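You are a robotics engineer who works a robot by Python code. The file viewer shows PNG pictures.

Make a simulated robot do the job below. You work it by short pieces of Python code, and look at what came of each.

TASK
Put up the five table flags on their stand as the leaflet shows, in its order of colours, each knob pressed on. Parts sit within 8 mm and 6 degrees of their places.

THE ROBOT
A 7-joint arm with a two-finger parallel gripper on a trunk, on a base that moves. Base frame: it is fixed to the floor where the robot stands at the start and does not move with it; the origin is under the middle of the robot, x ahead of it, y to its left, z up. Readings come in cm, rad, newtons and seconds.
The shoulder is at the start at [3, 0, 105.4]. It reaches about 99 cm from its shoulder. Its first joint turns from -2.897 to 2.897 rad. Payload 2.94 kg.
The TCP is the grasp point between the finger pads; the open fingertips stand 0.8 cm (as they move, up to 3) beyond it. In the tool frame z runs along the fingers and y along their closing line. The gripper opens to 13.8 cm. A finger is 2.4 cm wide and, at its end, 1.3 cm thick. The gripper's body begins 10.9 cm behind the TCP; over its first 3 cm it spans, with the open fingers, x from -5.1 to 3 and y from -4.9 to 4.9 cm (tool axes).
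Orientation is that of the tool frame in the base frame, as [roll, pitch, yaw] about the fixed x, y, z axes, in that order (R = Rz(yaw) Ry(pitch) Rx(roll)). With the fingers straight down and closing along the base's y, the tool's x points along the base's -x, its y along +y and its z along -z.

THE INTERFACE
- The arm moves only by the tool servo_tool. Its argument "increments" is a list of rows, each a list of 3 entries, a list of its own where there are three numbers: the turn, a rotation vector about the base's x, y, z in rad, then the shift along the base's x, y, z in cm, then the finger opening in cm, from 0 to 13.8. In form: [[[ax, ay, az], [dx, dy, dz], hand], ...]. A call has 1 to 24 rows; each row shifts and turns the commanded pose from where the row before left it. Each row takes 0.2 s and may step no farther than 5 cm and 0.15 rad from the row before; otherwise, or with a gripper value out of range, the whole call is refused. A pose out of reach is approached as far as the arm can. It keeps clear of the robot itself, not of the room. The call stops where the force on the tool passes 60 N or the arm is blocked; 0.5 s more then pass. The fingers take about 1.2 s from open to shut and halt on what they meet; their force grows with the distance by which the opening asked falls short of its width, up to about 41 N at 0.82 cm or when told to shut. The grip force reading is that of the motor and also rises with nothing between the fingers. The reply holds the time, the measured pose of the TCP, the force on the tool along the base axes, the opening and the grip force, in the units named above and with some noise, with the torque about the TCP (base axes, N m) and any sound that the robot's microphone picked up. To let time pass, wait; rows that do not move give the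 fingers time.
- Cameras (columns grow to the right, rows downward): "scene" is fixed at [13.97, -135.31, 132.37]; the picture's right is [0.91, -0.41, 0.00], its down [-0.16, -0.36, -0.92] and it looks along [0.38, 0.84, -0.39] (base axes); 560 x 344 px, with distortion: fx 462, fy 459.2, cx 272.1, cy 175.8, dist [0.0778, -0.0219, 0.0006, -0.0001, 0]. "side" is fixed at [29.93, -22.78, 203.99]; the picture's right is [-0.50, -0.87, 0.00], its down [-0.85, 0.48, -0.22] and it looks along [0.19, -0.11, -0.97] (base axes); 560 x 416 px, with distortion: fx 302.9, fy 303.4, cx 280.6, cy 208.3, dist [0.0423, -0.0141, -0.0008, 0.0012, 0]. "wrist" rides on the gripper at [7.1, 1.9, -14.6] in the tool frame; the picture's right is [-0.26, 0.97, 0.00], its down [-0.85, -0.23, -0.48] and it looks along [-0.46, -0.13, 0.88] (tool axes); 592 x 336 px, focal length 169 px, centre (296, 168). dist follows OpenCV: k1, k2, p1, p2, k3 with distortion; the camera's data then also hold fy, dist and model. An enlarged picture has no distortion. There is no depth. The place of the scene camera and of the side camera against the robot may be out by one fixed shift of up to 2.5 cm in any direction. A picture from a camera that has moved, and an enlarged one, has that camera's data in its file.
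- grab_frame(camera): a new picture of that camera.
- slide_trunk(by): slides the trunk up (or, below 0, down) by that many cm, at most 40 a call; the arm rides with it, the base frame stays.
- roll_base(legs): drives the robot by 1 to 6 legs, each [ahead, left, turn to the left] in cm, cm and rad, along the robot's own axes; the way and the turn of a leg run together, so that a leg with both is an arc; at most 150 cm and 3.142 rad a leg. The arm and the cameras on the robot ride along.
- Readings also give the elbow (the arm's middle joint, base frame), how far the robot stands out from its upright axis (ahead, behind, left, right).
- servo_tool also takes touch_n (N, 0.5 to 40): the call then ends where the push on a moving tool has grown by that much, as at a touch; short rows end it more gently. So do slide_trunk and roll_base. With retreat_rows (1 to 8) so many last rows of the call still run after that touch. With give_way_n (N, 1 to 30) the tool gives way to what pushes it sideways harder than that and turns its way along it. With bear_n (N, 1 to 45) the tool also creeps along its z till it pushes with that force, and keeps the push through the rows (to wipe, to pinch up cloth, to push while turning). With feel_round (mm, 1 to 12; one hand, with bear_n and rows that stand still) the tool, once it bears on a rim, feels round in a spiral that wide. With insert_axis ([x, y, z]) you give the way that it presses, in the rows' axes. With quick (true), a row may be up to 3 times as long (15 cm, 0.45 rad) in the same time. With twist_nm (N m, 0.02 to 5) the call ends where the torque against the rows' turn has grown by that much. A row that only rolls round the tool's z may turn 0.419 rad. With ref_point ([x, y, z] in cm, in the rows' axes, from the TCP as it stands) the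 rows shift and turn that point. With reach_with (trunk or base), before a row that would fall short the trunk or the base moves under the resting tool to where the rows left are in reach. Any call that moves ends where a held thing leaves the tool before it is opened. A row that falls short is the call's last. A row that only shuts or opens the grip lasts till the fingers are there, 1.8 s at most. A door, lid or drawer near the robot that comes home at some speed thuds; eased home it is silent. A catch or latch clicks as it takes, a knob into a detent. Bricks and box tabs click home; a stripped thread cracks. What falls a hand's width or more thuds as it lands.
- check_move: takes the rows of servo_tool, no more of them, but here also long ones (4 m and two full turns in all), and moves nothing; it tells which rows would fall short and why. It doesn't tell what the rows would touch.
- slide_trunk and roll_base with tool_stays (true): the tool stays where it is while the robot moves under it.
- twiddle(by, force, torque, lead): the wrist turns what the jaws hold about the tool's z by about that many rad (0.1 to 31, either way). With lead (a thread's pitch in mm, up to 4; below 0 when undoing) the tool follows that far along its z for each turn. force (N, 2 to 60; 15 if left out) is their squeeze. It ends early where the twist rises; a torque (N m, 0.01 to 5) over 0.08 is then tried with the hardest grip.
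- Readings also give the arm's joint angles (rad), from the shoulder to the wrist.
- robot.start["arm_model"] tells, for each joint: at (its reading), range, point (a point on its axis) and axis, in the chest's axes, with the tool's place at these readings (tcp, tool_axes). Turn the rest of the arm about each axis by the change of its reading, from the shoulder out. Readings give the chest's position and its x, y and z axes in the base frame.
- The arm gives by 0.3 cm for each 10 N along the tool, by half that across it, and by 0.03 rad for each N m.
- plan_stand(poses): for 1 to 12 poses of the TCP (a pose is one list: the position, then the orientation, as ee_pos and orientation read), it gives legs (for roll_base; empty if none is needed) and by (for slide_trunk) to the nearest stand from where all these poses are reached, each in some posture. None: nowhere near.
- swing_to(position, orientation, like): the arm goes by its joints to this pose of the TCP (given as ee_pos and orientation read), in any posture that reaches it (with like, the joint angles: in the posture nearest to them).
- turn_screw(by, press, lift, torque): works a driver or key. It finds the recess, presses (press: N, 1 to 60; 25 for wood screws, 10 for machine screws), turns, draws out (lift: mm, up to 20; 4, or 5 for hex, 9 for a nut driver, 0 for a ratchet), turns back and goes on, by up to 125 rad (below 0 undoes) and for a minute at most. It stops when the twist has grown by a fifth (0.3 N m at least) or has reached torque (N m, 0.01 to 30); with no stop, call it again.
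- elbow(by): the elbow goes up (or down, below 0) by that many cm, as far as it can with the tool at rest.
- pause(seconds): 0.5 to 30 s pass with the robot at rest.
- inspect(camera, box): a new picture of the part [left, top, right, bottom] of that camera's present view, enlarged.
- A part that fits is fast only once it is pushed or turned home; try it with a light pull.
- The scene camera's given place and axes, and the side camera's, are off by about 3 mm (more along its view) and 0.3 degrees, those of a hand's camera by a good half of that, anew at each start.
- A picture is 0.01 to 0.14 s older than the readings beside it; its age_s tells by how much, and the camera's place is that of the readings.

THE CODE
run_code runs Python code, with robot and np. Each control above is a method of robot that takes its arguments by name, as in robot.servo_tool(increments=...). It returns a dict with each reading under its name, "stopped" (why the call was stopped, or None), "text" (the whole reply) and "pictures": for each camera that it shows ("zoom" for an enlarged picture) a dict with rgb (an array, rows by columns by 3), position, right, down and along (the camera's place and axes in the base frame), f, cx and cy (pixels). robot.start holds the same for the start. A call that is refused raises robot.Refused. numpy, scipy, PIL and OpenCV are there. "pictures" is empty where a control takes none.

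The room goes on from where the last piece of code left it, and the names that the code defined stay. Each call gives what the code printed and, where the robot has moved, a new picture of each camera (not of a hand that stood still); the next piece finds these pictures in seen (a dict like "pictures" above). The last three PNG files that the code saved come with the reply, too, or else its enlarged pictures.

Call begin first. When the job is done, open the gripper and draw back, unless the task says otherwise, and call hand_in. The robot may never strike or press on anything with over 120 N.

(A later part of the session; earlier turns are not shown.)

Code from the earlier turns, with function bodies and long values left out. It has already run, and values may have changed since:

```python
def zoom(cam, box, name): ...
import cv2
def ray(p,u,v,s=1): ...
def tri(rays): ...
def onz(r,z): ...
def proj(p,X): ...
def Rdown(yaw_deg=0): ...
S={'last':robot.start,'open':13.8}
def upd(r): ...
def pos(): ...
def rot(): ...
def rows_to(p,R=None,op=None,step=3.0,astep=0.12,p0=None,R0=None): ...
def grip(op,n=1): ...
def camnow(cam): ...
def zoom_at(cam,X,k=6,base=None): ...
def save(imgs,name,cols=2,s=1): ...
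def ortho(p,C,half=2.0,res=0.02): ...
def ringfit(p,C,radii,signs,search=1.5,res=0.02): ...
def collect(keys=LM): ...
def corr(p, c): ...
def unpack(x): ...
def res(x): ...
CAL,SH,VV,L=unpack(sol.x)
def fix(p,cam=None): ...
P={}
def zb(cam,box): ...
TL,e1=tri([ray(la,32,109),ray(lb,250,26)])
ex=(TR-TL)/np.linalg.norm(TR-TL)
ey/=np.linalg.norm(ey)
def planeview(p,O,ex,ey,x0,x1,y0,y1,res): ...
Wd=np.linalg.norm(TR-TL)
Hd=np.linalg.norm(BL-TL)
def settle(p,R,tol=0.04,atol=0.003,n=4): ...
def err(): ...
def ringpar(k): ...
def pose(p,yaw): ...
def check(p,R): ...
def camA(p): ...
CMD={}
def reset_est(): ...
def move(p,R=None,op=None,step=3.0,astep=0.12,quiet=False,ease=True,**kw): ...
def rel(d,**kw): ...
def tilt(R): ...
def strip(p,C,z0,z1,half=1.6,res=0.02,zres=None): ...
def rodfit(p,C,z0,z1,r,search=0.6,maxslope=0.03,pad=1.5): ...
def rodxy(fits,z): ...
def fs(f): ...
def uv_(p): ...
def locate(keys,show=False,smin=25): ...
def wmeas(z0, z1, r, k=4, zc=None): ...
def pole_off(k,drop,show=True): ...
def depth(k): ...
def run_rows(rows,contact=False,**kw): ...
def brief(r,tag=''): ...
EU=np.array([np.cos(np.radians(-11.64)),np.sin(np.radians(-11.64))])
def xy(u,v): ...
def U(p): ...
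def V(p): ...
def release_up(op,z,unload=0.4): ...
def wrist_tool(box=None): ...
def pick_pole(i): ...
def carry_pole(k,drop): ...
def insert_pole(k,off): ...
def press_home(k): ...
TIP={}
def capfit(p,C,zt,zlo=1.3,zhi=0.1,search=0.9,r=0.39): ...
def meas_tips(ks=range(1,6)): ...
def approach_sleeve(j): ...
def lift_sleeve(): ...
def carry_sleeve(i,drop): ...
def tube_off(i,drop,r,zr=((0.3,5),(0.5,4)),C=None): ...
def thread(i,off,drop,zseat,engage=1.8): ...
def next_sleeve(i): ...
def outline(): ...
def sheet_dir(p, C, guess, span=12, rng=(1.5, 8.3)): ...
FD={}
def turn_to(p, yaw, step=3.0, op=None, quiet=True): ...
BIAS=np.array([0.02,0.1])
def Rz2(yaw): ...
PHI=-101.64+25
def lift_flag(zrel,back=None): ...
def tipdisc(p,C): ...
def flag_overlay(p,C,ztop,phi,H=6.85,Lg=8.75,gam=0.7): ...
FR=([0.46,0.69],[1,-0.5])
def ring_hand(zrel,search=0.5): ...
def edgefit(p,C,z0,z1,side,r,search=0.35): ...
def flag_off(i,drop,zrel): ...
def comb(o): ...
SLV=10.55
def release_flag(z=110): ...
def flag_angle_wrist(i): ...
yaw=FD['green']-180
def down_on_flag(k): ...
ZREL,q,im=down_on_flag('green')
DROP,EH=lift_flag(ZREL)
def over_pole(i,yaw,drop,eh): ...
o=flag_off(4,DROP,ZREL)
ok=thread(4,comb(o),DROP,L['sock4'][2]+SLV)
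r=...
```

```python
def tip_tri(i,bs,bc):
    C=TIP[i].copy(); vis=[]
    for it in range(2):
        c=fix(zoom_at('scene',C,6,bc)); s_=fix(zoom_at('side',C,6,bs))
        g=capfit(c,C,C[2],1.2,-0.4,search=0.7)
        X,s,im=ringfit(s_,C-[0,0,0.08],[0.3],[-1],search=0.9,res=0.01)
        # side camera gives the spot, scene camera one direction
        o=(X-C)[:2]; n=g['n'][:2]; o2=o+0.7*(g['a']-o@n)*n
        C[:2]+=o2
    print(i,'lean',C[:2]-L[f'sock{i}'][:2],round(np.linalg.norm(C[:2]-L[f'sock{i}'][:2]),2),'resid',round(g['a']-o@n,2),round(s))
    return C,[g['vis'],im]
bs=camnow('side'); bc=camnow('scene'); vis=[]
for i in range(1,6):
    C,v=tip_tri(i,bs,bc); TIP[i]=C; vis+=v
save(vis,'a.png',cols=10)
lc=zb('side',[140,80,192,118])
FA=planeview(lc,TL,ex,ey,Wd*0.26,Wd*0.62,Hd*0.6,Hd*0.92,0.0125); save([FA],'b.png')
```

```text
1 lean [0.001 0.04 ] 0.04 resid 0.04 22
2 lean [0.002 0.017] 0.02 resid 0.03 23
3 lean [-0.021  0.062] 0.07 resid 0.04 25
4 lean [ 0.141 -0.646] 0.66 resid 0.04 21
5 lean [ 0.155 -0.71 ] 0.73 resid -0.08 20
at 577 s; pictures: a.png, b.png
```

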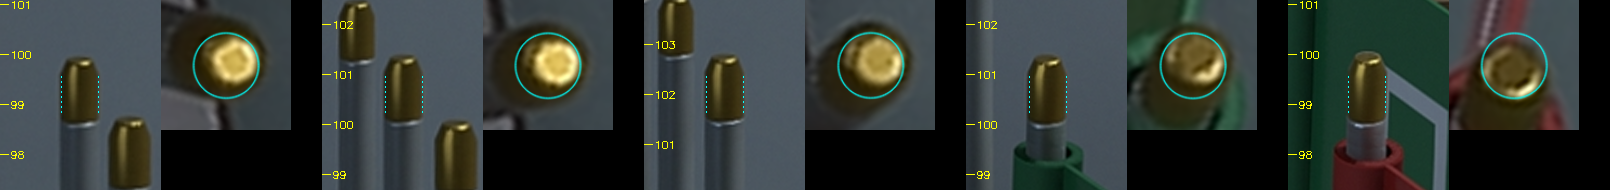

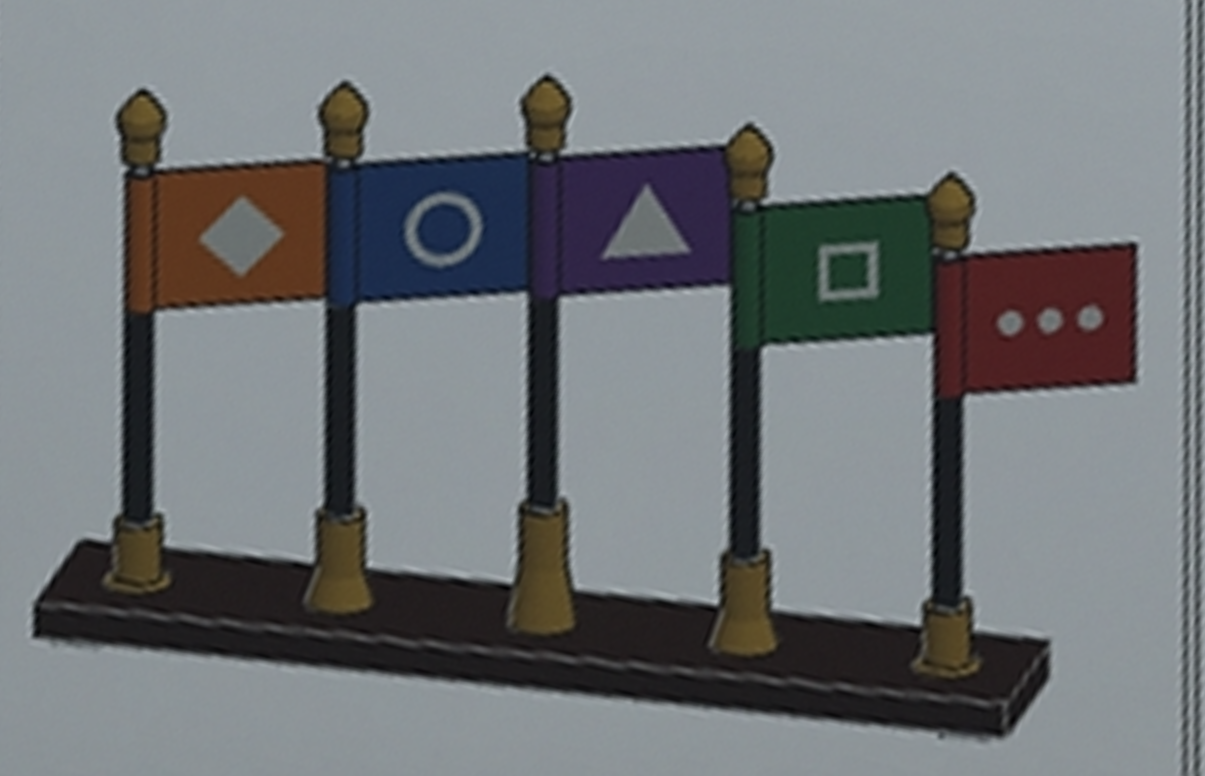

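```python
yaw=FD['purple']-180
print(check([*L['purple'][:2],82.9],Rdown(yaw)),check([*L['purple'][:2],112.5],Rdown(yaw)))
turn_to([*(L['purple'][:2]+BIAS*0.5),105],yaw,op=3.5)
ZREL,q,im=down_on_flag('purple'); save([q,im],'c.png')
grip(2.2); r=grip(0.8); assert 1.2<r['opening']<1.7 and r['finger_force']>12
DROP=(pos()[2]+CMD['p'][2])/2-75.72
r=rel([0,0,2.0],step=0.8,touch_n=6); assert not r['stopped']
rel([0,0,10],quiet=True); move([*xy(57,-66),112.5])
EH,s,q,im=ring_hand(ZREL); print(EH,s)
over_pole(3,PHI+180,DROP,EH)
o=flag_off(3,DROP,ZREL)
```

```text
every row is in reach every row is in reach
move t 587.4 pos [48.61, -82.46, 87.66] F [-0.1, -0.2, 0.3] M [0.06, -0.04, 0.01] op 3.47 gf 0.3 
 from above [-0.013 -0.146] 29
move t 589.7 pos [48.47, -82.48, 82.86] F [-0.5, 0.4, -0.2] M [-0.01, -0.04, -0.01] op 3.47 gf 0.0 
 tube in hand [ 0.027 -0.117] 24 -0.295374190118622
 again [-0.065  0.006] 25 -0.2703741901186163
grip t 590.9 pos [48.44, -82.63, 82.81] F [-0.18, 0.14, 0.12] M [-0.01, -0.01, -0.01] op 2.2 gf 0.1 
grip t 591.6 pos [48.44, -82.63, 82.81] F [-0.14, -0.02, 0.13] M [0.02, 0.02, 0.0] op 1.4 gf 26.5 
move t 593.1 pos [48.37, -82.82, 84.85] F [-0.2, -0.4, 0.3] M [0.01, 0.02, -0.01] op 1.4 gf 26.2 
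move t 596.9 pos [42.57, -76.17, 112.28] F [-0.3, 0.2, -0.3] M [-0.03, 0.01, 0.02] op 1.4 gf 26.8 
[0.193 0.   ] 22.860862731933594
move t 603.6 pos [45.87, -36.0, 113.0] F [0.2, -0.5, -0.5] M [-0.02, -0.01, 0.01] op 1.4 gf 26.6 
  hand frame: tube [-0.049 -0.024] 23 tip [ 0.171 -0.056] 26 -> off [ 0.011 -0.218]
  along scene n: wrist 0.077 scene 0.065 (cap 0.02 ) cmd-tip [ 0.063 -0.127] read-tip [ 0.008 -0.144]
at 604 s; pictures: scene, wrist, side, c.png, a.png, b.png
```

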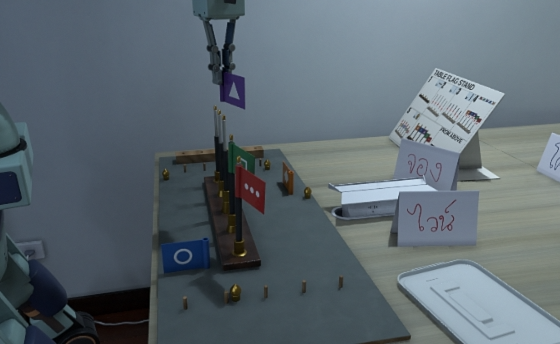

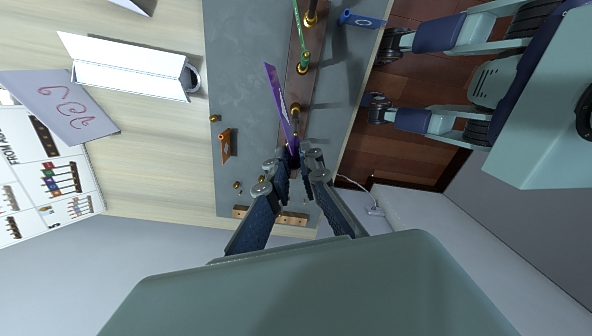

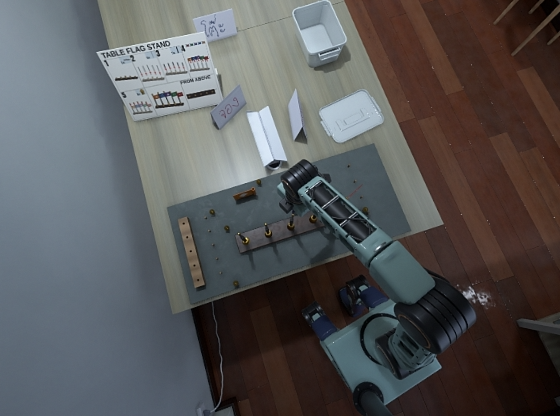

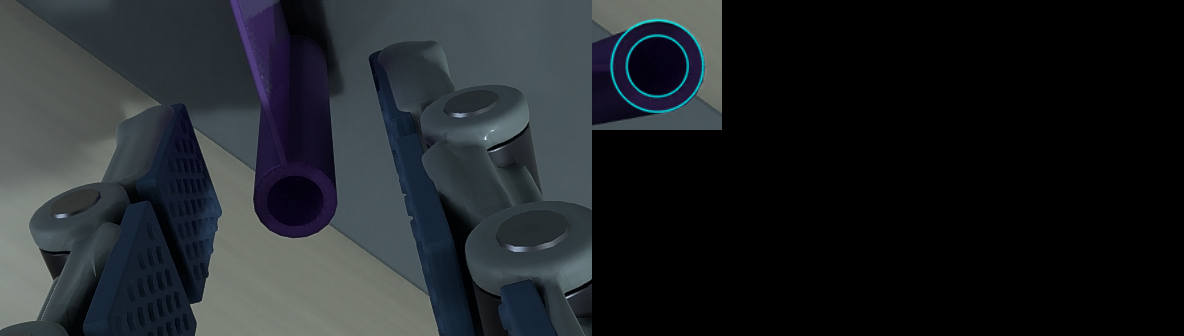

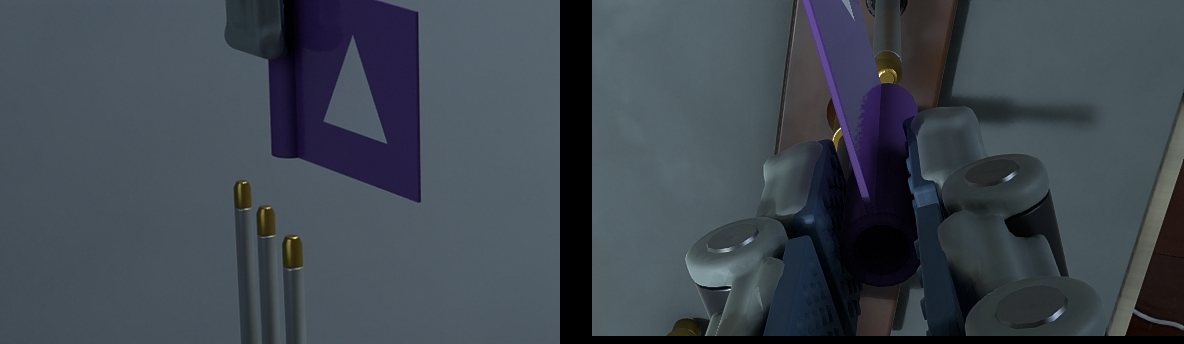

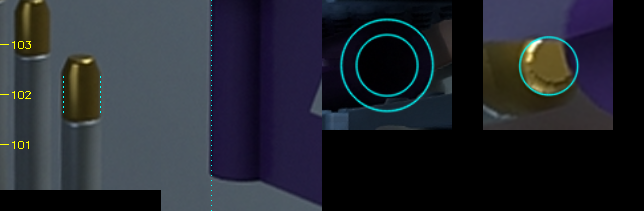

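```python
ok=thread(3,comb(o),DROP,L['sock3'][2]+SLV); print(ok)
if ok:
    release_flag(112)
    yaw=FD['blue']-180
    T=L['blue'][:2]+BIAS*0.5-0.3*EU
    turn_to([*(T-2*EU),112],yaw,op=3.5)
    r=move([*(T-2*EU),92],step=2.0,touch_n=3); assert not r['stopped']
    r=move([*T,90],step=1.0,touch_n=3)
    c=fix(zoom_at('scene',CMD['p']+[3,0,6],2.5)); q=wrist_tool([200.,80.,400.,194.]); save([c,q],'a.png',s=1.3)
```

```text
move t 607.4 pos [46.0, -35.85, 108.12] F [0.2, 0.0, -0.1] M [0.01, -0.01, 0.01] op 1.4 gf 25.7 
 engaged 1.7236548642374885
move t 609.0 pos [46.0, -35.85, 106.5] F [0.4, -0.1, -0.1] M [0.01, 0.0, -0.01] op 1.4 gf 26.7 
move t 611.1 pos [45.86, -35.96, 101.97] F [-0.3, -0.4, 0.0] M [-0.01, 0.0, 0.0] op 1.4 gf 26.5 
move t 613.3 pos [45.88, -35.95, 101.21] F [0.0, 1.4, 0.5] M [0.02, -0.02, 0.01] op 1.4 gf 26.2 STOP stopped in row 8: the force on the tool changed by as much a
 above seat 0.016345135762506402
True
grip t 614.1 pos [45.88, -35.95, 101.21] F [-0.05, 0.14, -0.03] M [0.0, -0.02, 0.0] op 1.4 gf 2.8 
grip t 614.8 pos [45.88, -35.95, 101.21] F [-0.15, -0.09, 0.18] M [0.0, 0.01, 0.02] op 1.82 gf 0.3 
grip t 615.7 pos [45.88, -35.95, 101.21] F [-0.35, -0.01, 0.21] M [-0.01, 0.02, 0.02] op 2.99 gf 0.2 
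move t 629.8 pos [32.49, -54.15, 92.05] F [0.4, 0.2, -1.0] M [0.01, 0.02, 0.03] op 3.53 gf 0.0 
move t 631.5 pos [34.35, -54.62, 89.86] F [0.3, 0.0, -0.2] M [-0.02, 0.01, 0.0] op 3.49 gf 0.1
at 632 s; pictures: scene, wrist, side, a.png
```

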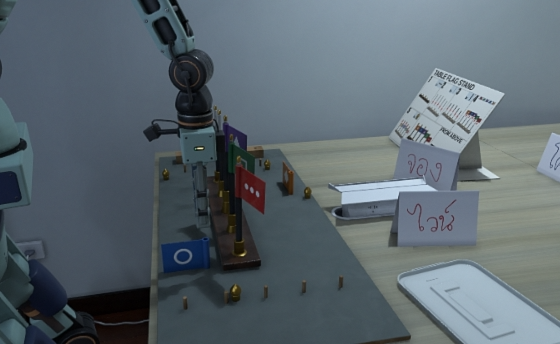

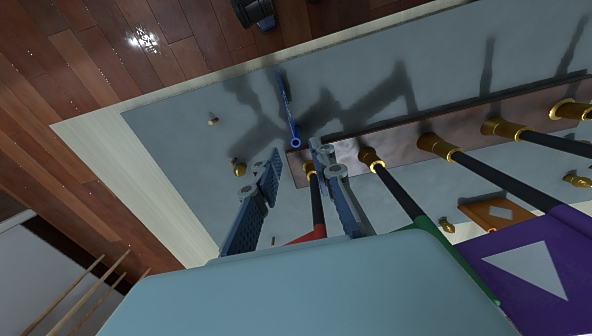

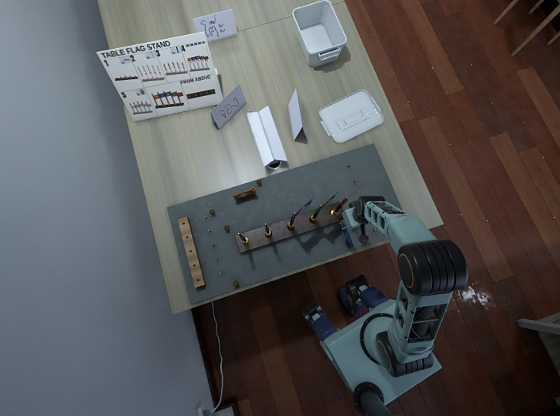

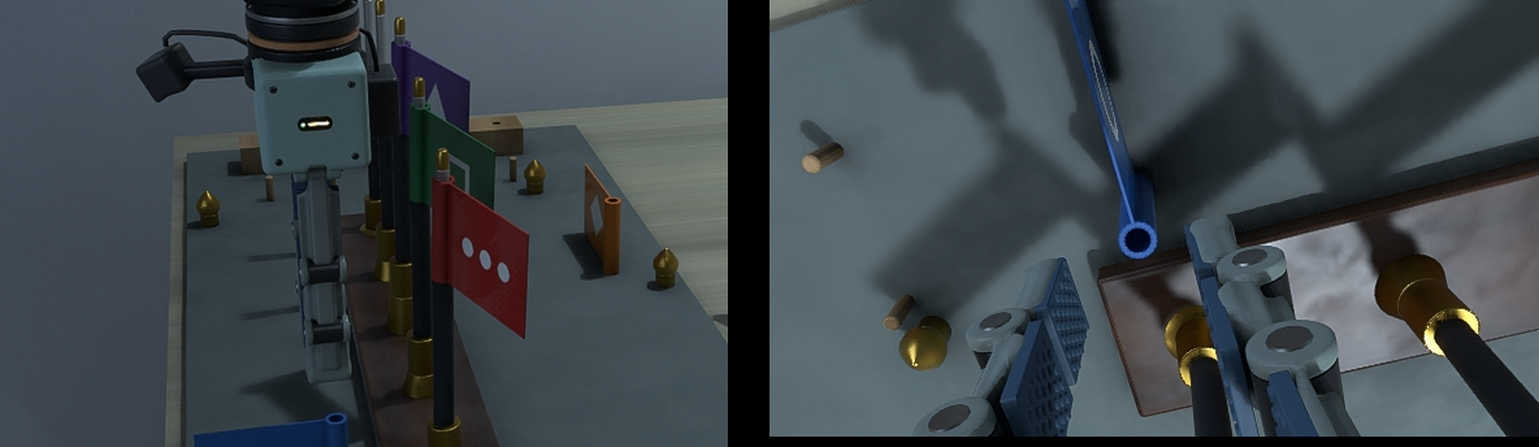

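```python
def down_on_flag(k,x0=0.0):
    r=move([*CMD['p'][:2],L[k][2]+5],step=1.5,touch_n=3); assert not r['stopped']
    q=wrist_tool([246.,115.,345.,171.]); X,s,im=ringfit(q,np.array([x0,0,-5.]),*FR,search=0.6); print(' from above',X[:2],round(s))
    save([q,im],'a.png'); assert s>18
    r=move([*CMD['p'][:2],L[k][2]+0.3],step=1.0,touch_n=3); assert not r['stopped']
    zrel=L[k][2]-(CMD['p'][2]+pos()[2])/2
    e,s,q,im=ring_hand(zrel,0.7); print(' tube in hand',e,round(s),zrel); save([q,im],'a.png'); assert s>18
    if abs(e[1]+0.03)>0.08 or abs(e[0]-x0)>0.25:
        d=Rz2(S['yaw'])@np.array([(e[0]-x0)*0.5,e[1]+0.03]); rel([*d,0],quiet=True)
        zrel=L[k][2]-(CMD['p'][2]+pos()[2])/2
        e,s,q,im=ring_hand(zrel,0.7); print(' again',e,round(s),zrel); assert s>18
    save([q,im],'c.png')
    return zrel,np.array([e[0],-0.03])
def lift_flag(back=None):
    grip(2.2); r=grip(0.8); assert 1.2<r['opening']<1.7 and r['finger_force']>12
    drop=(pos()[2]+CMD['p'][2])/2-75.72
    r=rel([0,0,2.0],step=0.8,touch_n=6); assert not r['stopped']
    if back is not None: rel([*back,2],step=1.0,quiet=True)
    move([*CMD['p'][:2],112.5],step=2.5,quiet=True)
    return drop
ZREL,EH=down_on_flag('blue',0.3)
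DROP=lift_flag(-2*EU); print(DROP,EH)
over_pole(2,PHI+180,DROP,EH)
o=flag_off(2,DROP,ZREL)
```

```text
move t 632.8 pos [34.38, -54.71, 87.49] F [0.7, 0.3, -0.6] M [0.0, 0.0, 0.02] op 3.49 gf 0.1 
 from above [ 0.383 -0.053] 92
move t 635.2 pos [34.39, -54.68, 82.82] F [0.5, 0.3, 0.6] M [0.02, -0.01, -0.01] op 3.52 gf 0.1 
 tube in hand [ 0.325 -0.022] 95 -0.2772623145541928
grip t 635.9 pos [34.39, -54.68, 82.83] F [-0.01, -0.39, 0.02] M [0.01, -0.03, -0.01] op 2.19 gf 0.1 
grip t 636.6 pos [34.4, -54.68, 82.83] F [-0.2, 0.13, -0.29] M [-0.01, 0.03, 0.01] op 1.44 gf 26.4 
move t 638.0 pos [34.62, -54.74, 84.78] F [0.0, -0.1, 0.0] M [-0.01, -0.01, 0.01] op 1.44 gf 25.5 
7.121405855974075 [ 0.325 -0.03 ]
move t 646.8 pos [47.93, -26.5, 111.5] F [0.6, 0.1, 0.1] M [0.03, 0.0, 0.02] op 1.44 gf 26.2 
  hand frame: tube [ 0.304 -0.012] 26 tip [0.31  0.032] 33 -> off [0.042 0.003]
  along scene n: wrist 0.039 scene 0.115 (cap 0.02 ) cmd-tip [ 0.076 -0.241] read-tip [ 0.073 -0.177]
at 647 s; pictures: scene, wrist, side, c.png, a.png, b.png
```

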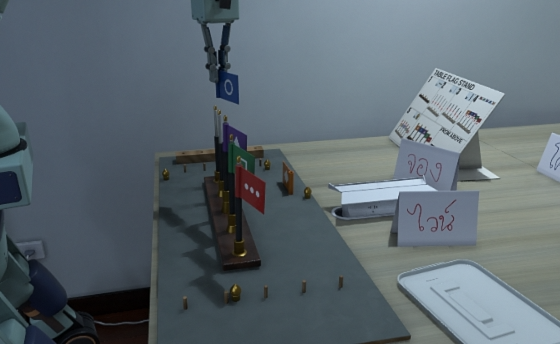

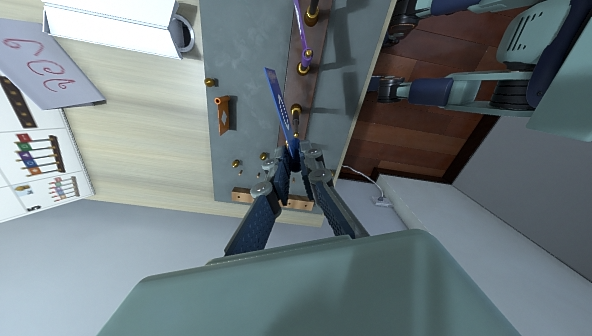

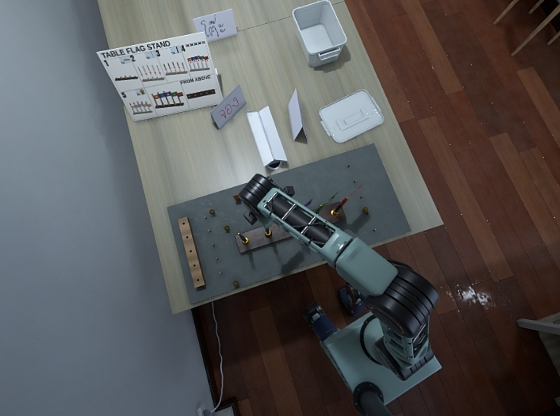

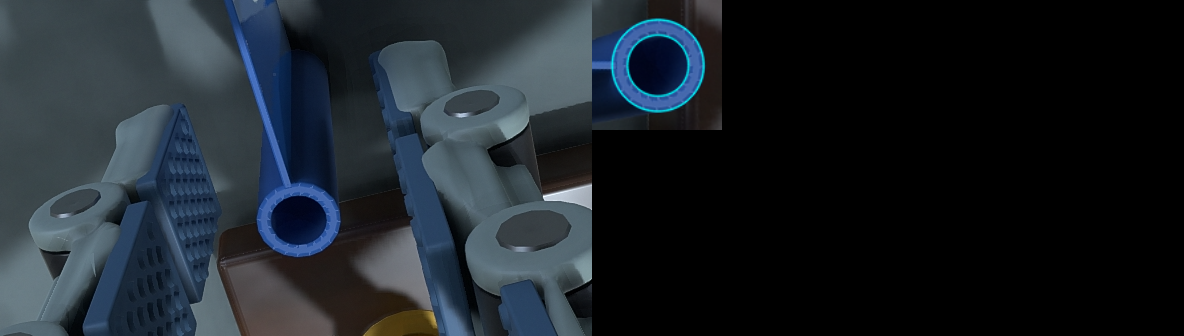

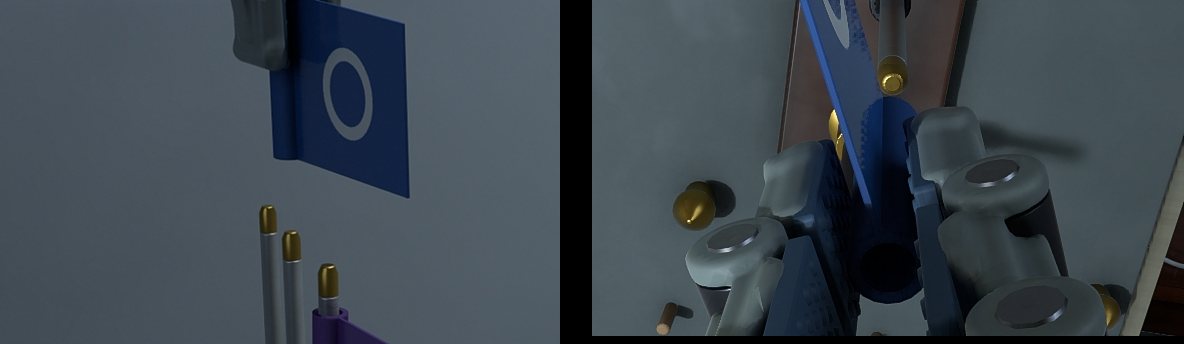

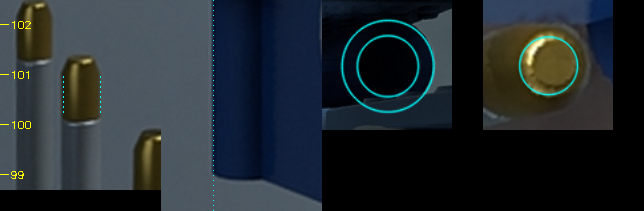

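```python
ok=thread(2,comb(o),DROP,L['sock2'][2]+SLV); print(ok)
if ok:
    release_flag(112)
    turn_to([*xy(42,-28),113],-11.6)
    d=xy(4.5,-17)-np.array(S['last']['robot x, y, heading'][:2])
    r=upd(robot.roll_base(legs=[[float(d[0]),float(d[1]),0]])); brief(r); reset_est()
    print(uv_(list(S['last']['robot x, y, heading'][:2])+[0]))
    for p,y in (([*L['orange'][:2],82.9],FD['orange']),([*L['orange'][:2],105],FD['orange']),([69.8,-33.8,79.5],-11.6),([36.76,-67,79.5],-11.6),([68,-10.2,79.5],-11.6)): print(p,check(p,Rdown(y)))
    c=zb('scene',[190,95,340,260]); s_=zb('side',[225,160,375,265]); save([c,s_],'a.png',s=1.4)
```

```text
move t 650.6 pos [47.88, -26.63, 106.63] F [-0.7, -0.1, -0.4] M [-0.03, 0.0, 0.01] op 1.44 gf 26.3 
 engaged 1.8173407282124003
move t 652.2 pos [47.97, -26.58, 105.07] F [0.4, -0.3, -0.1] M [0.03, -0.05, 0.0] op 1.44 gf 26.2 
move t 654.4 pos [48.07, -26.59, 100.59] F [-0.9, -0.8, 0.1] M [0.0, 0.02, -0.01] op 1.44 gf 26.1 
move t 656.6 pos [47.87, -26.48, 99.62] F [0.3, 0.7, 0.0] M [0.0, -0.01, 0.04] op 1.44 gf 26.0 STOP stopped in row 8: the force on the tool changed by as much a
 above seat -0.17734072821238556
True
grip t 657.4 pos [47.87, -26.48, 99.61] F [-0.15, 0.15, 0.38] M [-0.02, -0.02, 0.01] op 1.44 gf 3.0 
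grip t 658.1 pos [47.87, -26.48, 99.61] F [0.18, 0.24, 0.09] M [0.01, -0.02, -0.02] op 1.76 gf 0.0 
grip t 658.8 pos [47.87, -26.48, 99.61] F [0.17, 0.07, -0.03] M [0.03, 0.01, -0.01] op 2.99 gf 0.0 
 t 667.5 pos [40.99, -12.32, 113.1] F [-0.1, 0.5, -0.4] M [-0.07, 0.02, 0.01] op 2.99 gf 0.0 
[  4.2 -16.8   0. ]
[np.float64(66.72987247395857), np.float64(-29.753220955945327), 82.9] every row is in reach
[np.float64(66.72987247395857), np.float64(-29.753220955945327), 105] every row is in reach
[69.8, -33.8, 79.5] every row is in reach
[36.76, -67, 79.5] every row is in reach
[68, -10.2, 79.5] every row is in reach
at 667 s; pictures: scene, wrist, side, a.png
```

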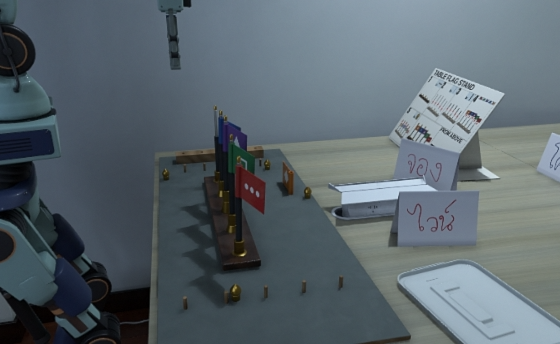

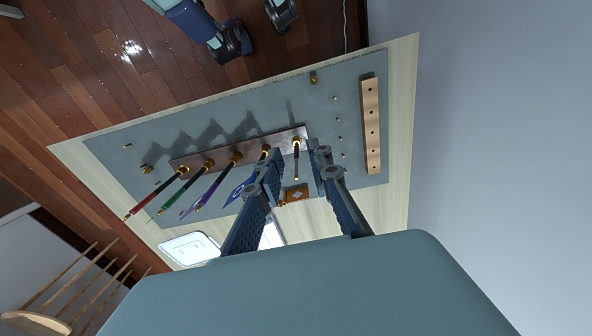

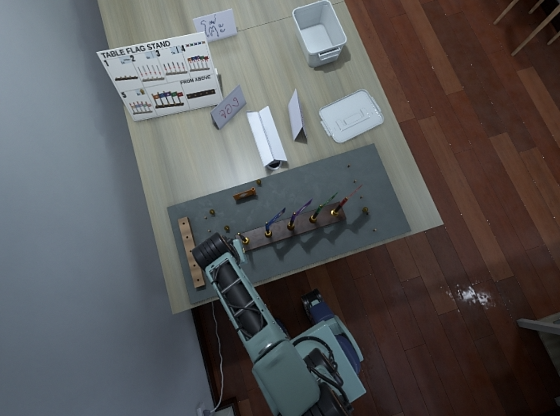

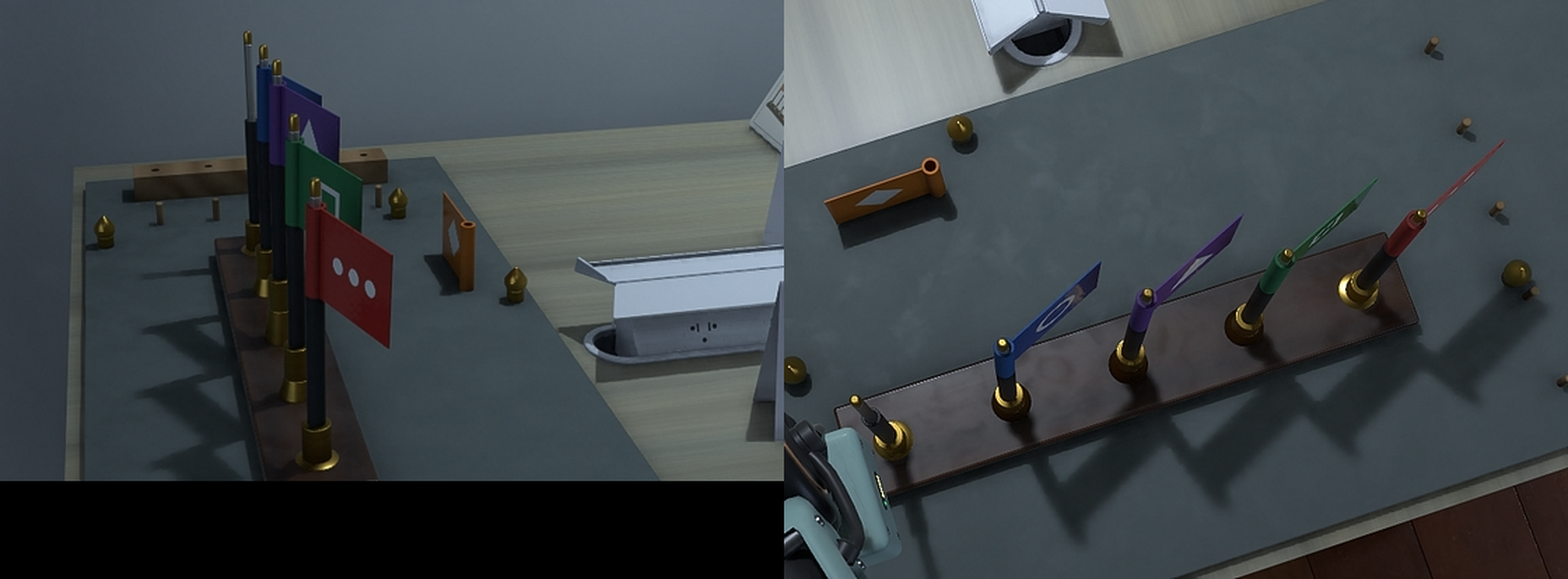

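```python
yaw=FD['orange']
t=check([*L['orange'][:2],112.5],Rdown(yaw)); print(t); assert 'every row' in t
turn_to([*(L['orange'][:2]+BIAS*0.5),112],yaw,op=3.2)
move([*CMD['p'][:2],95],step=2.5,quiet=True)
ZREL,EH=down_on_flag('orange')
print('elbow',S['last']['elbow'])
DROP=lift_flag(); print(DROP,EH)
over_pole(1,PHI,DROP,EH)
o=flag_off(1,DROP,ZREL)
```

```text
every row is in reach
move t 676.6 pos [66.9, -29.86, 87.66] F [-0.3, 0.1, 0.7] M [0.01, 0.01, 0.0] op 3.19 gf 0.0 
 from above [0.161 0.017] 34
move t 679.0 pos [66.88, -29.76, 82.83] F [0.1, 0.2, 1.1] M [-0.01, 0.01, 0.01] op 3.19 gf 0.1 
 tube in hand [0.11  0.024] 28 -0.27167566951493427
elbow [37.28, -25.12, 128.47]
grip t 680.0 pos [66.79, -29.85, 82.89] F [-0.21, -0.13, -0.09] M [-0.02, 0.01, 0.0] op 2.23 gf 0.4 
grip t 680.8 pos [66.79, -29.85, 82.89] F [0.2, 0.09, -0.07] M [0.01, 0.01, -0.02] op 1.41 gf 26.6 
move t 682.2 pos [66.78, -29.79, 84.93] F [0.4, -0.5, -0.3] M [-0.01, -0.03, 0.0] op 1.41 gf 26.2 
7.1576393268296385 [ 0.11 -0.03]
move t 692.4 pos [49.76, -16.67, 110.25] F [0.3, -0.4, -0.6] M [0.0, -0.02, 0.04] op 1.41 gf 25.9 
  hand frame: tube [0.234 0.022] 29 tip [0.011 0.037] 37 -> off [ 0.039 -0.221]
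  along scene n: wrist 0.102 scene 0.055 (cap 0.02 ) cmd-tip [-0.014  0.15 ] read-tip [-0.064  0.059]
at 692 s; pictures: scene, wrist, side, c.png, a.png, b.png
```

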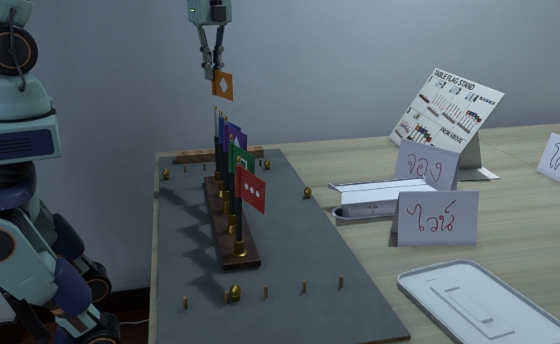

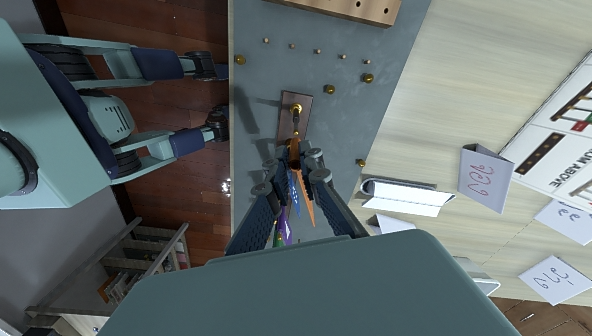

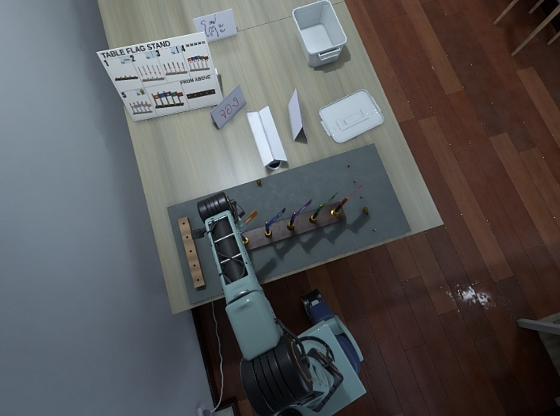

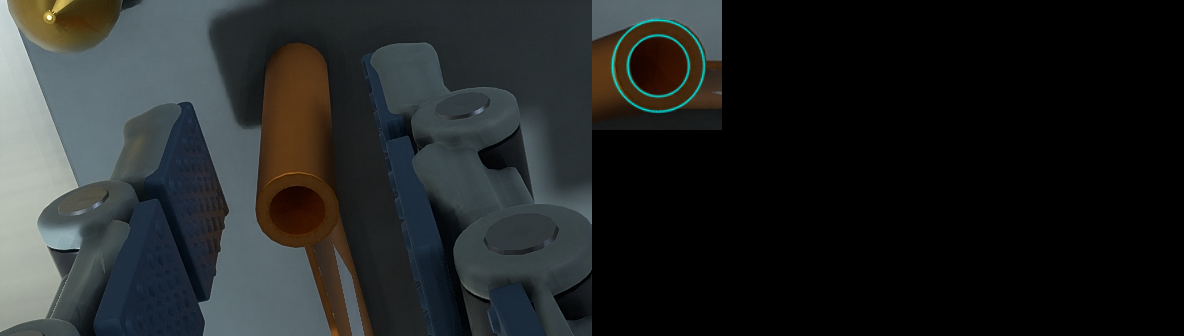

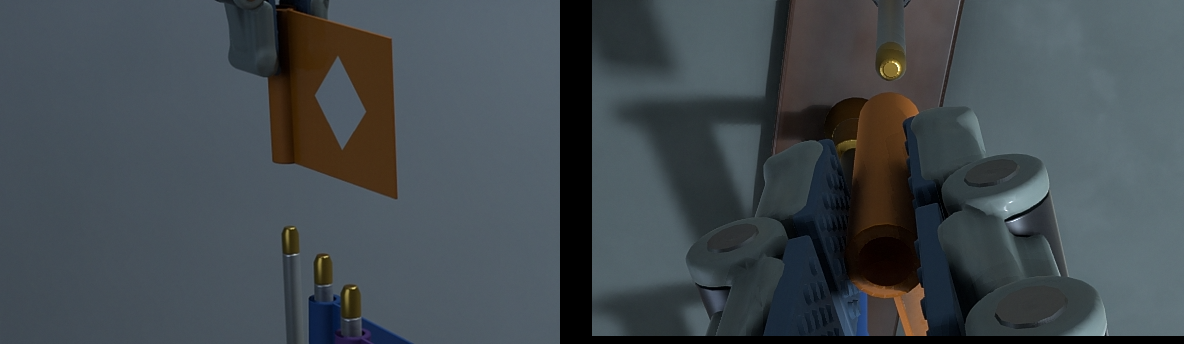

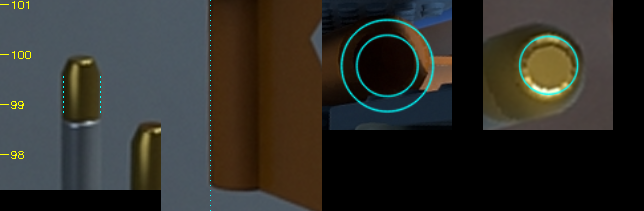

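```python
ok=thread(1,np.array([0.03,-0.17]),DROP,L['sock1'][2]+SLV); print(ok)
if ok:
    release_flag(112)
    turn_to([*xy(40,8),113],-11.6)
    for i in (1,2,3): TIP[i][:2]=L[f'sock{i}'][:2]+[0.15,-0.67]
    bs=camnow('side'); bc=camnow('scene'); vis=[]
    for i in range(1,6):
        C,v=tip_tri(i,bs,bc); TIP[i]=C; vis+=v
    save(vis,'a.png',cols=10)
    def flag_angles(ks=range(1,6)):
        b=camnow('side'); vis=[]
        for i in ks:
            s0=L[f'sock{i}']; d=np.array([np.cos(np.radians(PHI)),np.sin(np.radians(PHI)),0])
            C=np.array([*(s0[:2]+(TIP[i][:2]-s0[:2])*0.93),s0[2]+17.4]); p=fix(zoom_at('side',C+4*d,6,b))
            a,s,im=sheet_dir(p,C-[0,0,0.2],PHI); print(' flag',i,round(a,1),'err',round(a-PHI,1),round(s)); vis.append(im[0:300,170:370])
        return vis
    save(flag_angles(),'b.png',cols=5,s=1.5)
```

```text
move t 696.2 pos [49.8, -16.39, 105.31] F [-0.7, -0.2, 0.4] M [0.04, 0.0, 0.0] op 1.41 gf 26.4 
 engaged 1.7811874623200623
move t 697.9 pos [49.73, -16.42, 103.74] F [0.2, 0.1, 0.2] M [0.02, 0.01, 0.0] op 1.41 gf 26.6 
move t 700.1 pos [49.76, -16.46, 99.26] F [-0.4, -1.0, -0.6] M [0.0, 0.01, 0.02] op 1.41 gf 25.2 
move t 702.2 pos [49.74, -16.55, 98.37] F [0.8, 0.3, -0.2] M [-0.01, 0.02, -0.01] op 1.41 gf 26.1 STOP stopped in row 8: the force on the tool changed by as much a
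 above seat -0.07118746232005435
True
grip t 703.0 pos [49.84, -16.3, 98.23] F [0.29, -0.02, -0.08] M [0.0, 0.01, -0.02] op 1.41 gf 4.2 
grip t 703.6 pos [49.84, -16.3, 98.23] F [0.02, 0.02, 0.11] M [0.0, -0.05, 0.01] op 1.74 gf 0.1 
grip t 704.3 pos [49.84, -16.3, 98.24] F [-0.3, 0.03, -0.3] M [0.0, -0.02, -0.01] op 2.95 gf 0.5 
1 lean [ 0.166 -0.794] 0.81 resid -0.13 24
2 lean [ 0.203 -0.58 ] 0.61 resid 0.03 24
3 lean [ 0.167 -0.656] 0.68 resid 0.05 23
4 lean [ 0.119 -0.658] 0.67 resid 0.03 22
5 lean [ 0.158 -0.709] 0.73 resid -0.07 22
 flag 1 -76.1 err 0.5 95
 flag 2 -76.5 err 0.1 57
 flag 3 -77.5 err -0.9 50
 flag 4 -79.0 err -2.4 43
 flag 5 -77.3 err -0.7 47
at 709 s; pictures: scene, wrist, side, a.png, b.png
```

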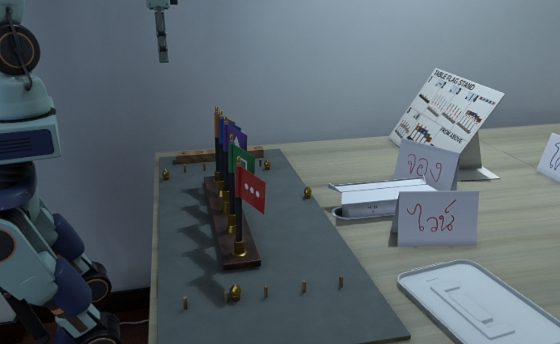

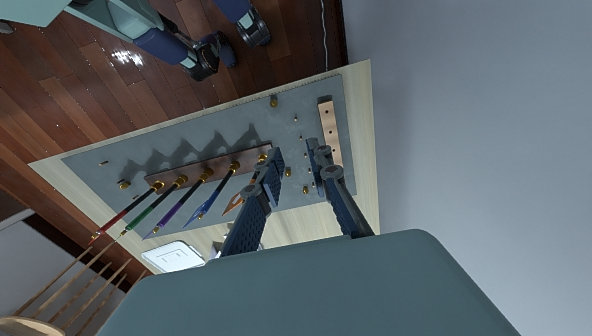

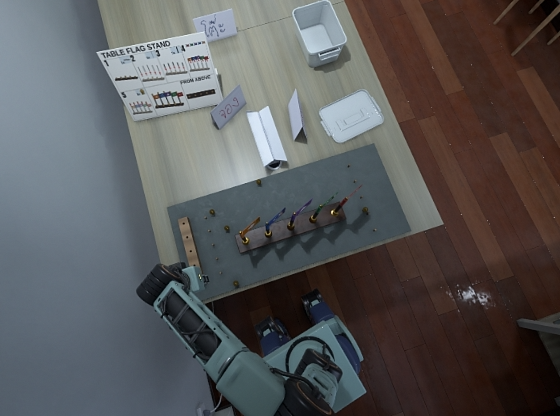

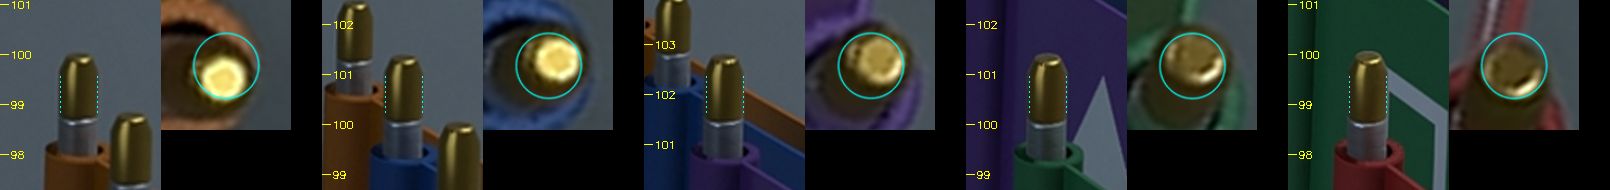

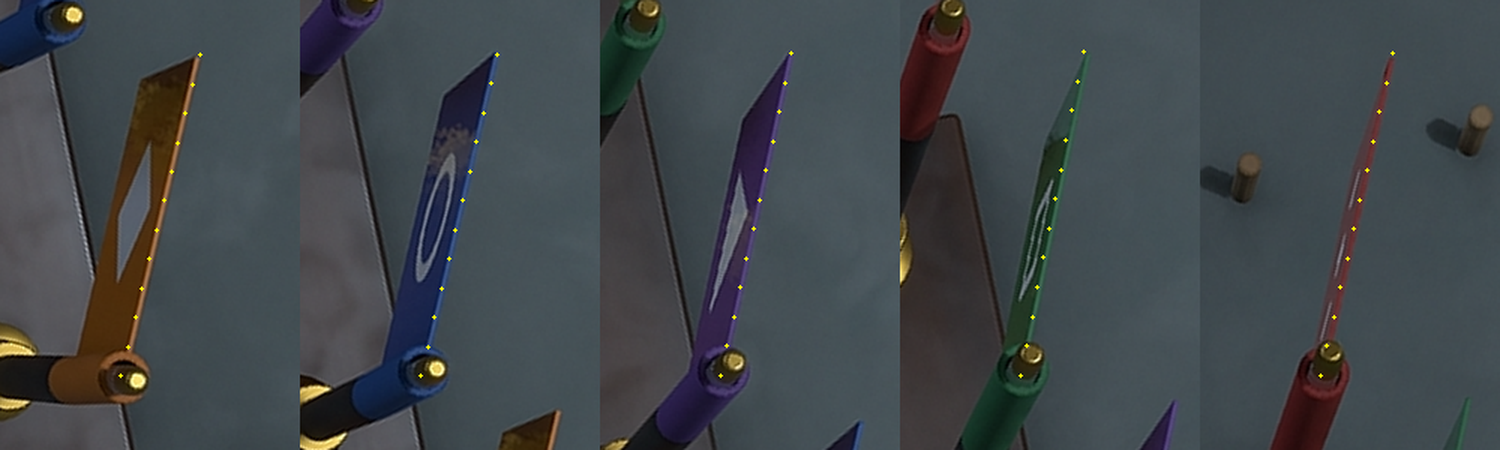

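```python
KN={k:P['knob'+k].copy() for k in 'ABCDE'}
def goldness(im):
    f=cv2.GaussianBlur(im.astype(np.float32),(0,0),0.8); m=(f[...,0]+f[...,1])/2
    return np.clip(((m-f[...,2])/(m+6)-0.1)/0.2,0,1)
PROF=[(0,0.88),(1.2,0.88),(1.4,0.92),(1.7,1.08),(2.0,1.14),(2.3,1.05),(2.7,0.75),(3.1,0.38),(3.5,0.03)]
def knob_sil(p,base,shape,s=1):
    m=np.zeros(shape,np.uint8); a=np.radians(np.arange(0,360,10)); prev=None
    for h,r in PROF:
        Q=np.array([proj(p,[base[0]+r*np.cos(t),base[1]+r*np.sin(t),base[2]+h]) for t in a])
        if prev is not None:
            hull=cv2.convexHull(np.round(((np.vstack([Q,prev])+0.5)*s-0.5)*16).astype(np.int32)); cv2.fillConvexPoly(m,hull,255,cv2.LINE_AA,4)
        prev=Q
    return m
def knob_overlay(p,base,s=2,half=60):
    im=cv2.resize(np.clip((p['rgb']/255.)**0.7*255,0,255).astype(np.uint8),None,fx=s,fy=s,interpolation=cv2.INTER_CUBIC)
    m=knob_sil(p,base,im.shape[:2],s); cs,_=cv2.findContours((m>127).astype(np.uint8),cv2.RETR_EXTERNAL,cv2.CHAIN_APPROX_NONE)
    for c in cs:
        for q in c[::5,0]: cv2.circle(im,tuple(int(x) for x in q),0,(0,255,255),-1)
    u,v=(proj(p,np.array(base)+[0,0,1.75])*s).astype(int); h=half*s
    return im[max(v-h,0):v+h,max(u-h,0):u+h]
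bs=camnow('side'); bc=camnow('scene'); vis=[]
for cam,b in (('scene',bc),('side',bs)):
    for k in KN: vis.append(knob_overlay(fix(zoom_at(cam,KN[k],6,b)),[*KN[k][:2],75.72],s=2,half=70))
save(vis,'a.png',cols=5)
```

```text
at 709 s; pictures: a.png
```

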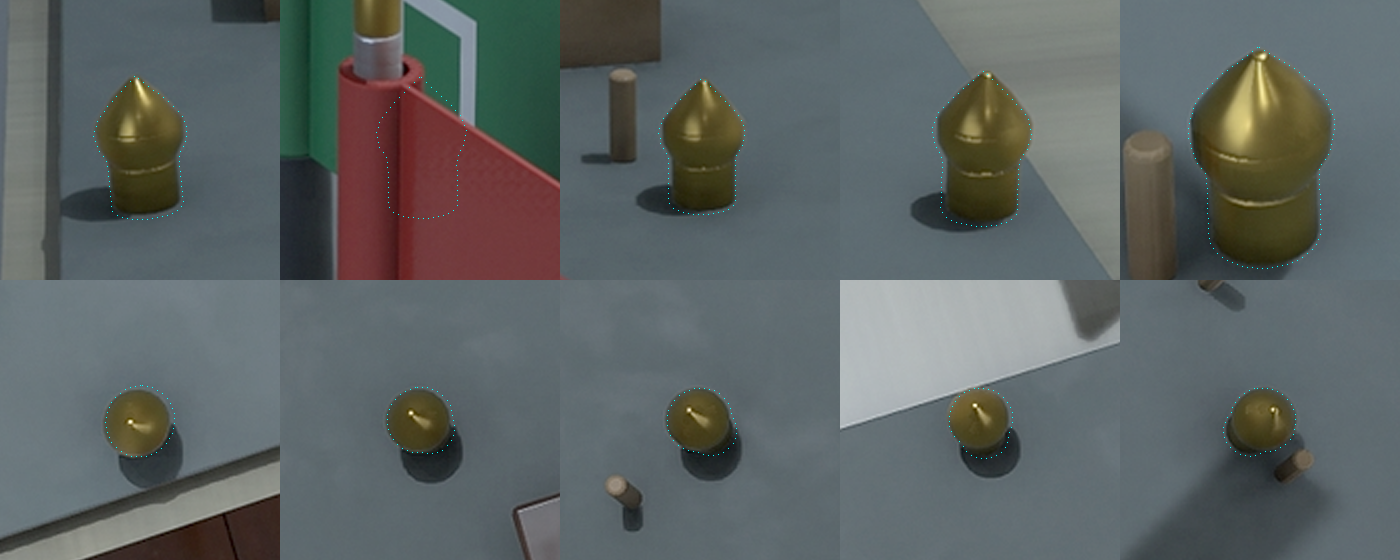

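```python
PROF=[(0,0.85),(1.2,0.85),(1.4,0.88),(1.7,1.04),(2.05,1.11),(2.35,1.03),(2.7,0.75),(3.1,0.38),(3.5,0.04)]
def knob_fit(p,base,search=0.6):
    G=goldness(p['rgb']); base=np.array(base,float)
    for it in range(2):
        m=knob_sil(p,base,G.shape).astype(np.float32)/255
        sc_=np.linalg.norm(proj(p,base+[0.0,0.5,2])-proj(p,base+[0,-0.5,2]))
        k=max(3,int(sc_*0.15))
        ker=cv2.getStructuringElement(cv2.MORPH_ELLIPSE,(2*k+1,2*k+1))
        T=(m-cv2.erode(m,ker))-(cv2.dilate(m,ker)-m)
        ys,xs=np.where(np.abs(T)>0); T=T[ys.min():ys.max()+1,xs.min():xs.max()+1]
        n=int(search*sc_)+1; Gp=cv2.copyMakeBorder(G,n,n,n,n,cv2.BORDER_CONSTANT,value=0)
        R_=cv2.matchTemplate(Gp[ys.min():ys.max()+1+2*n,xs.min():xs.max()+1+2*n],T,cv2.TM_CCORR)
        i,j=np.unravel_index(R_.argmax(),R_.shape); score=R_.max()/T[T>0].sum()
        uv=proj(p,base+[0,0,1.8])+[j-n,i-n]; base[:2]=onz(ray(p,*uv),base[2]+1.8)[:2]
    return base,float(score)
def down_on_knob(k,yaw,op=3.8):
    T=KN[k][:2]+BIAS*0.5
    turn_to([*T,108],yaw,op=op)
    r=move([*T,86],step=2.5,touch_n=3 if k in 'BE' else 6); assert not r['stopped']
    q=wrist_tool([246.,112.,345.,168.]); b,s=knob_fit(q,[0,0,75.72-86],1.0); print(' from above',b[:2],round(s,2)); save([knob_overlay(q,b,2,100)],'c.png'); assert s>0.5 and np.linalg.norm(b[:2])<0.5
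    r=move([*(CMD['p'][:2]+0.6*Rz2(yaw)@(b[:2]+[0,0.03])),79.6],step=1.0,touch_n=3); assert not r['stopped']
    for it in range(2):
        zr=75.72-(CMD['p'][2]+pos()[2])/2
        q=wrist_tool([246.,125.,345.,181.]); b,s=knob_fit(q,[0,0,zr]); print(' knob in hand',b,round(s,2)); save([knob_overlay(q,b,2,150)],'c.png'); assert s>0.5
        if it==0 and (abs(b[1]+0.03)>0.09 or abs(b[0])>0.15): rel([*(Rz2(yaw)@(b[:2]+[0,0.03])),0],quiet=True)
        else: break
    return b
KB=down_on_knob('A',PHI)
c=fix(zoom_at('scene',KN['A'],6)); save([c],'a.png',s=1.5)
```

```text
move t 720.7 pos [37.18, -5.46, 85.88] F [-0.9, 0.3, 0.1] M [0.0, -0.01, 0.01] op 3.76 gf 0.0 
 from above [-0.376  0.006] 0.48
Traceback (most recent call last):
  File "code64", line 29, in <module>
    KB=down_on_knob('A',PHI)
  File "code64", line 21, in down_on_knob
    q=wrist_tool([246.,112.,345.,168.]); b,s=knob_fit(q,[0,0,75.72-86],1.0); print(' from above',b[:2],round(s,2)); save([knob_overlay(q,b,2,100)],'c.png'); assert s>0.5 and np.linalg.norm(b[:2])<0.5
                                                                                                                                                                    ^^^^^^^^^^^^^^^^^^^^^^^^^^^^^^^^^^^
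AssertionError
at 721 s; pictures: scene, wrist, side, c.png
```

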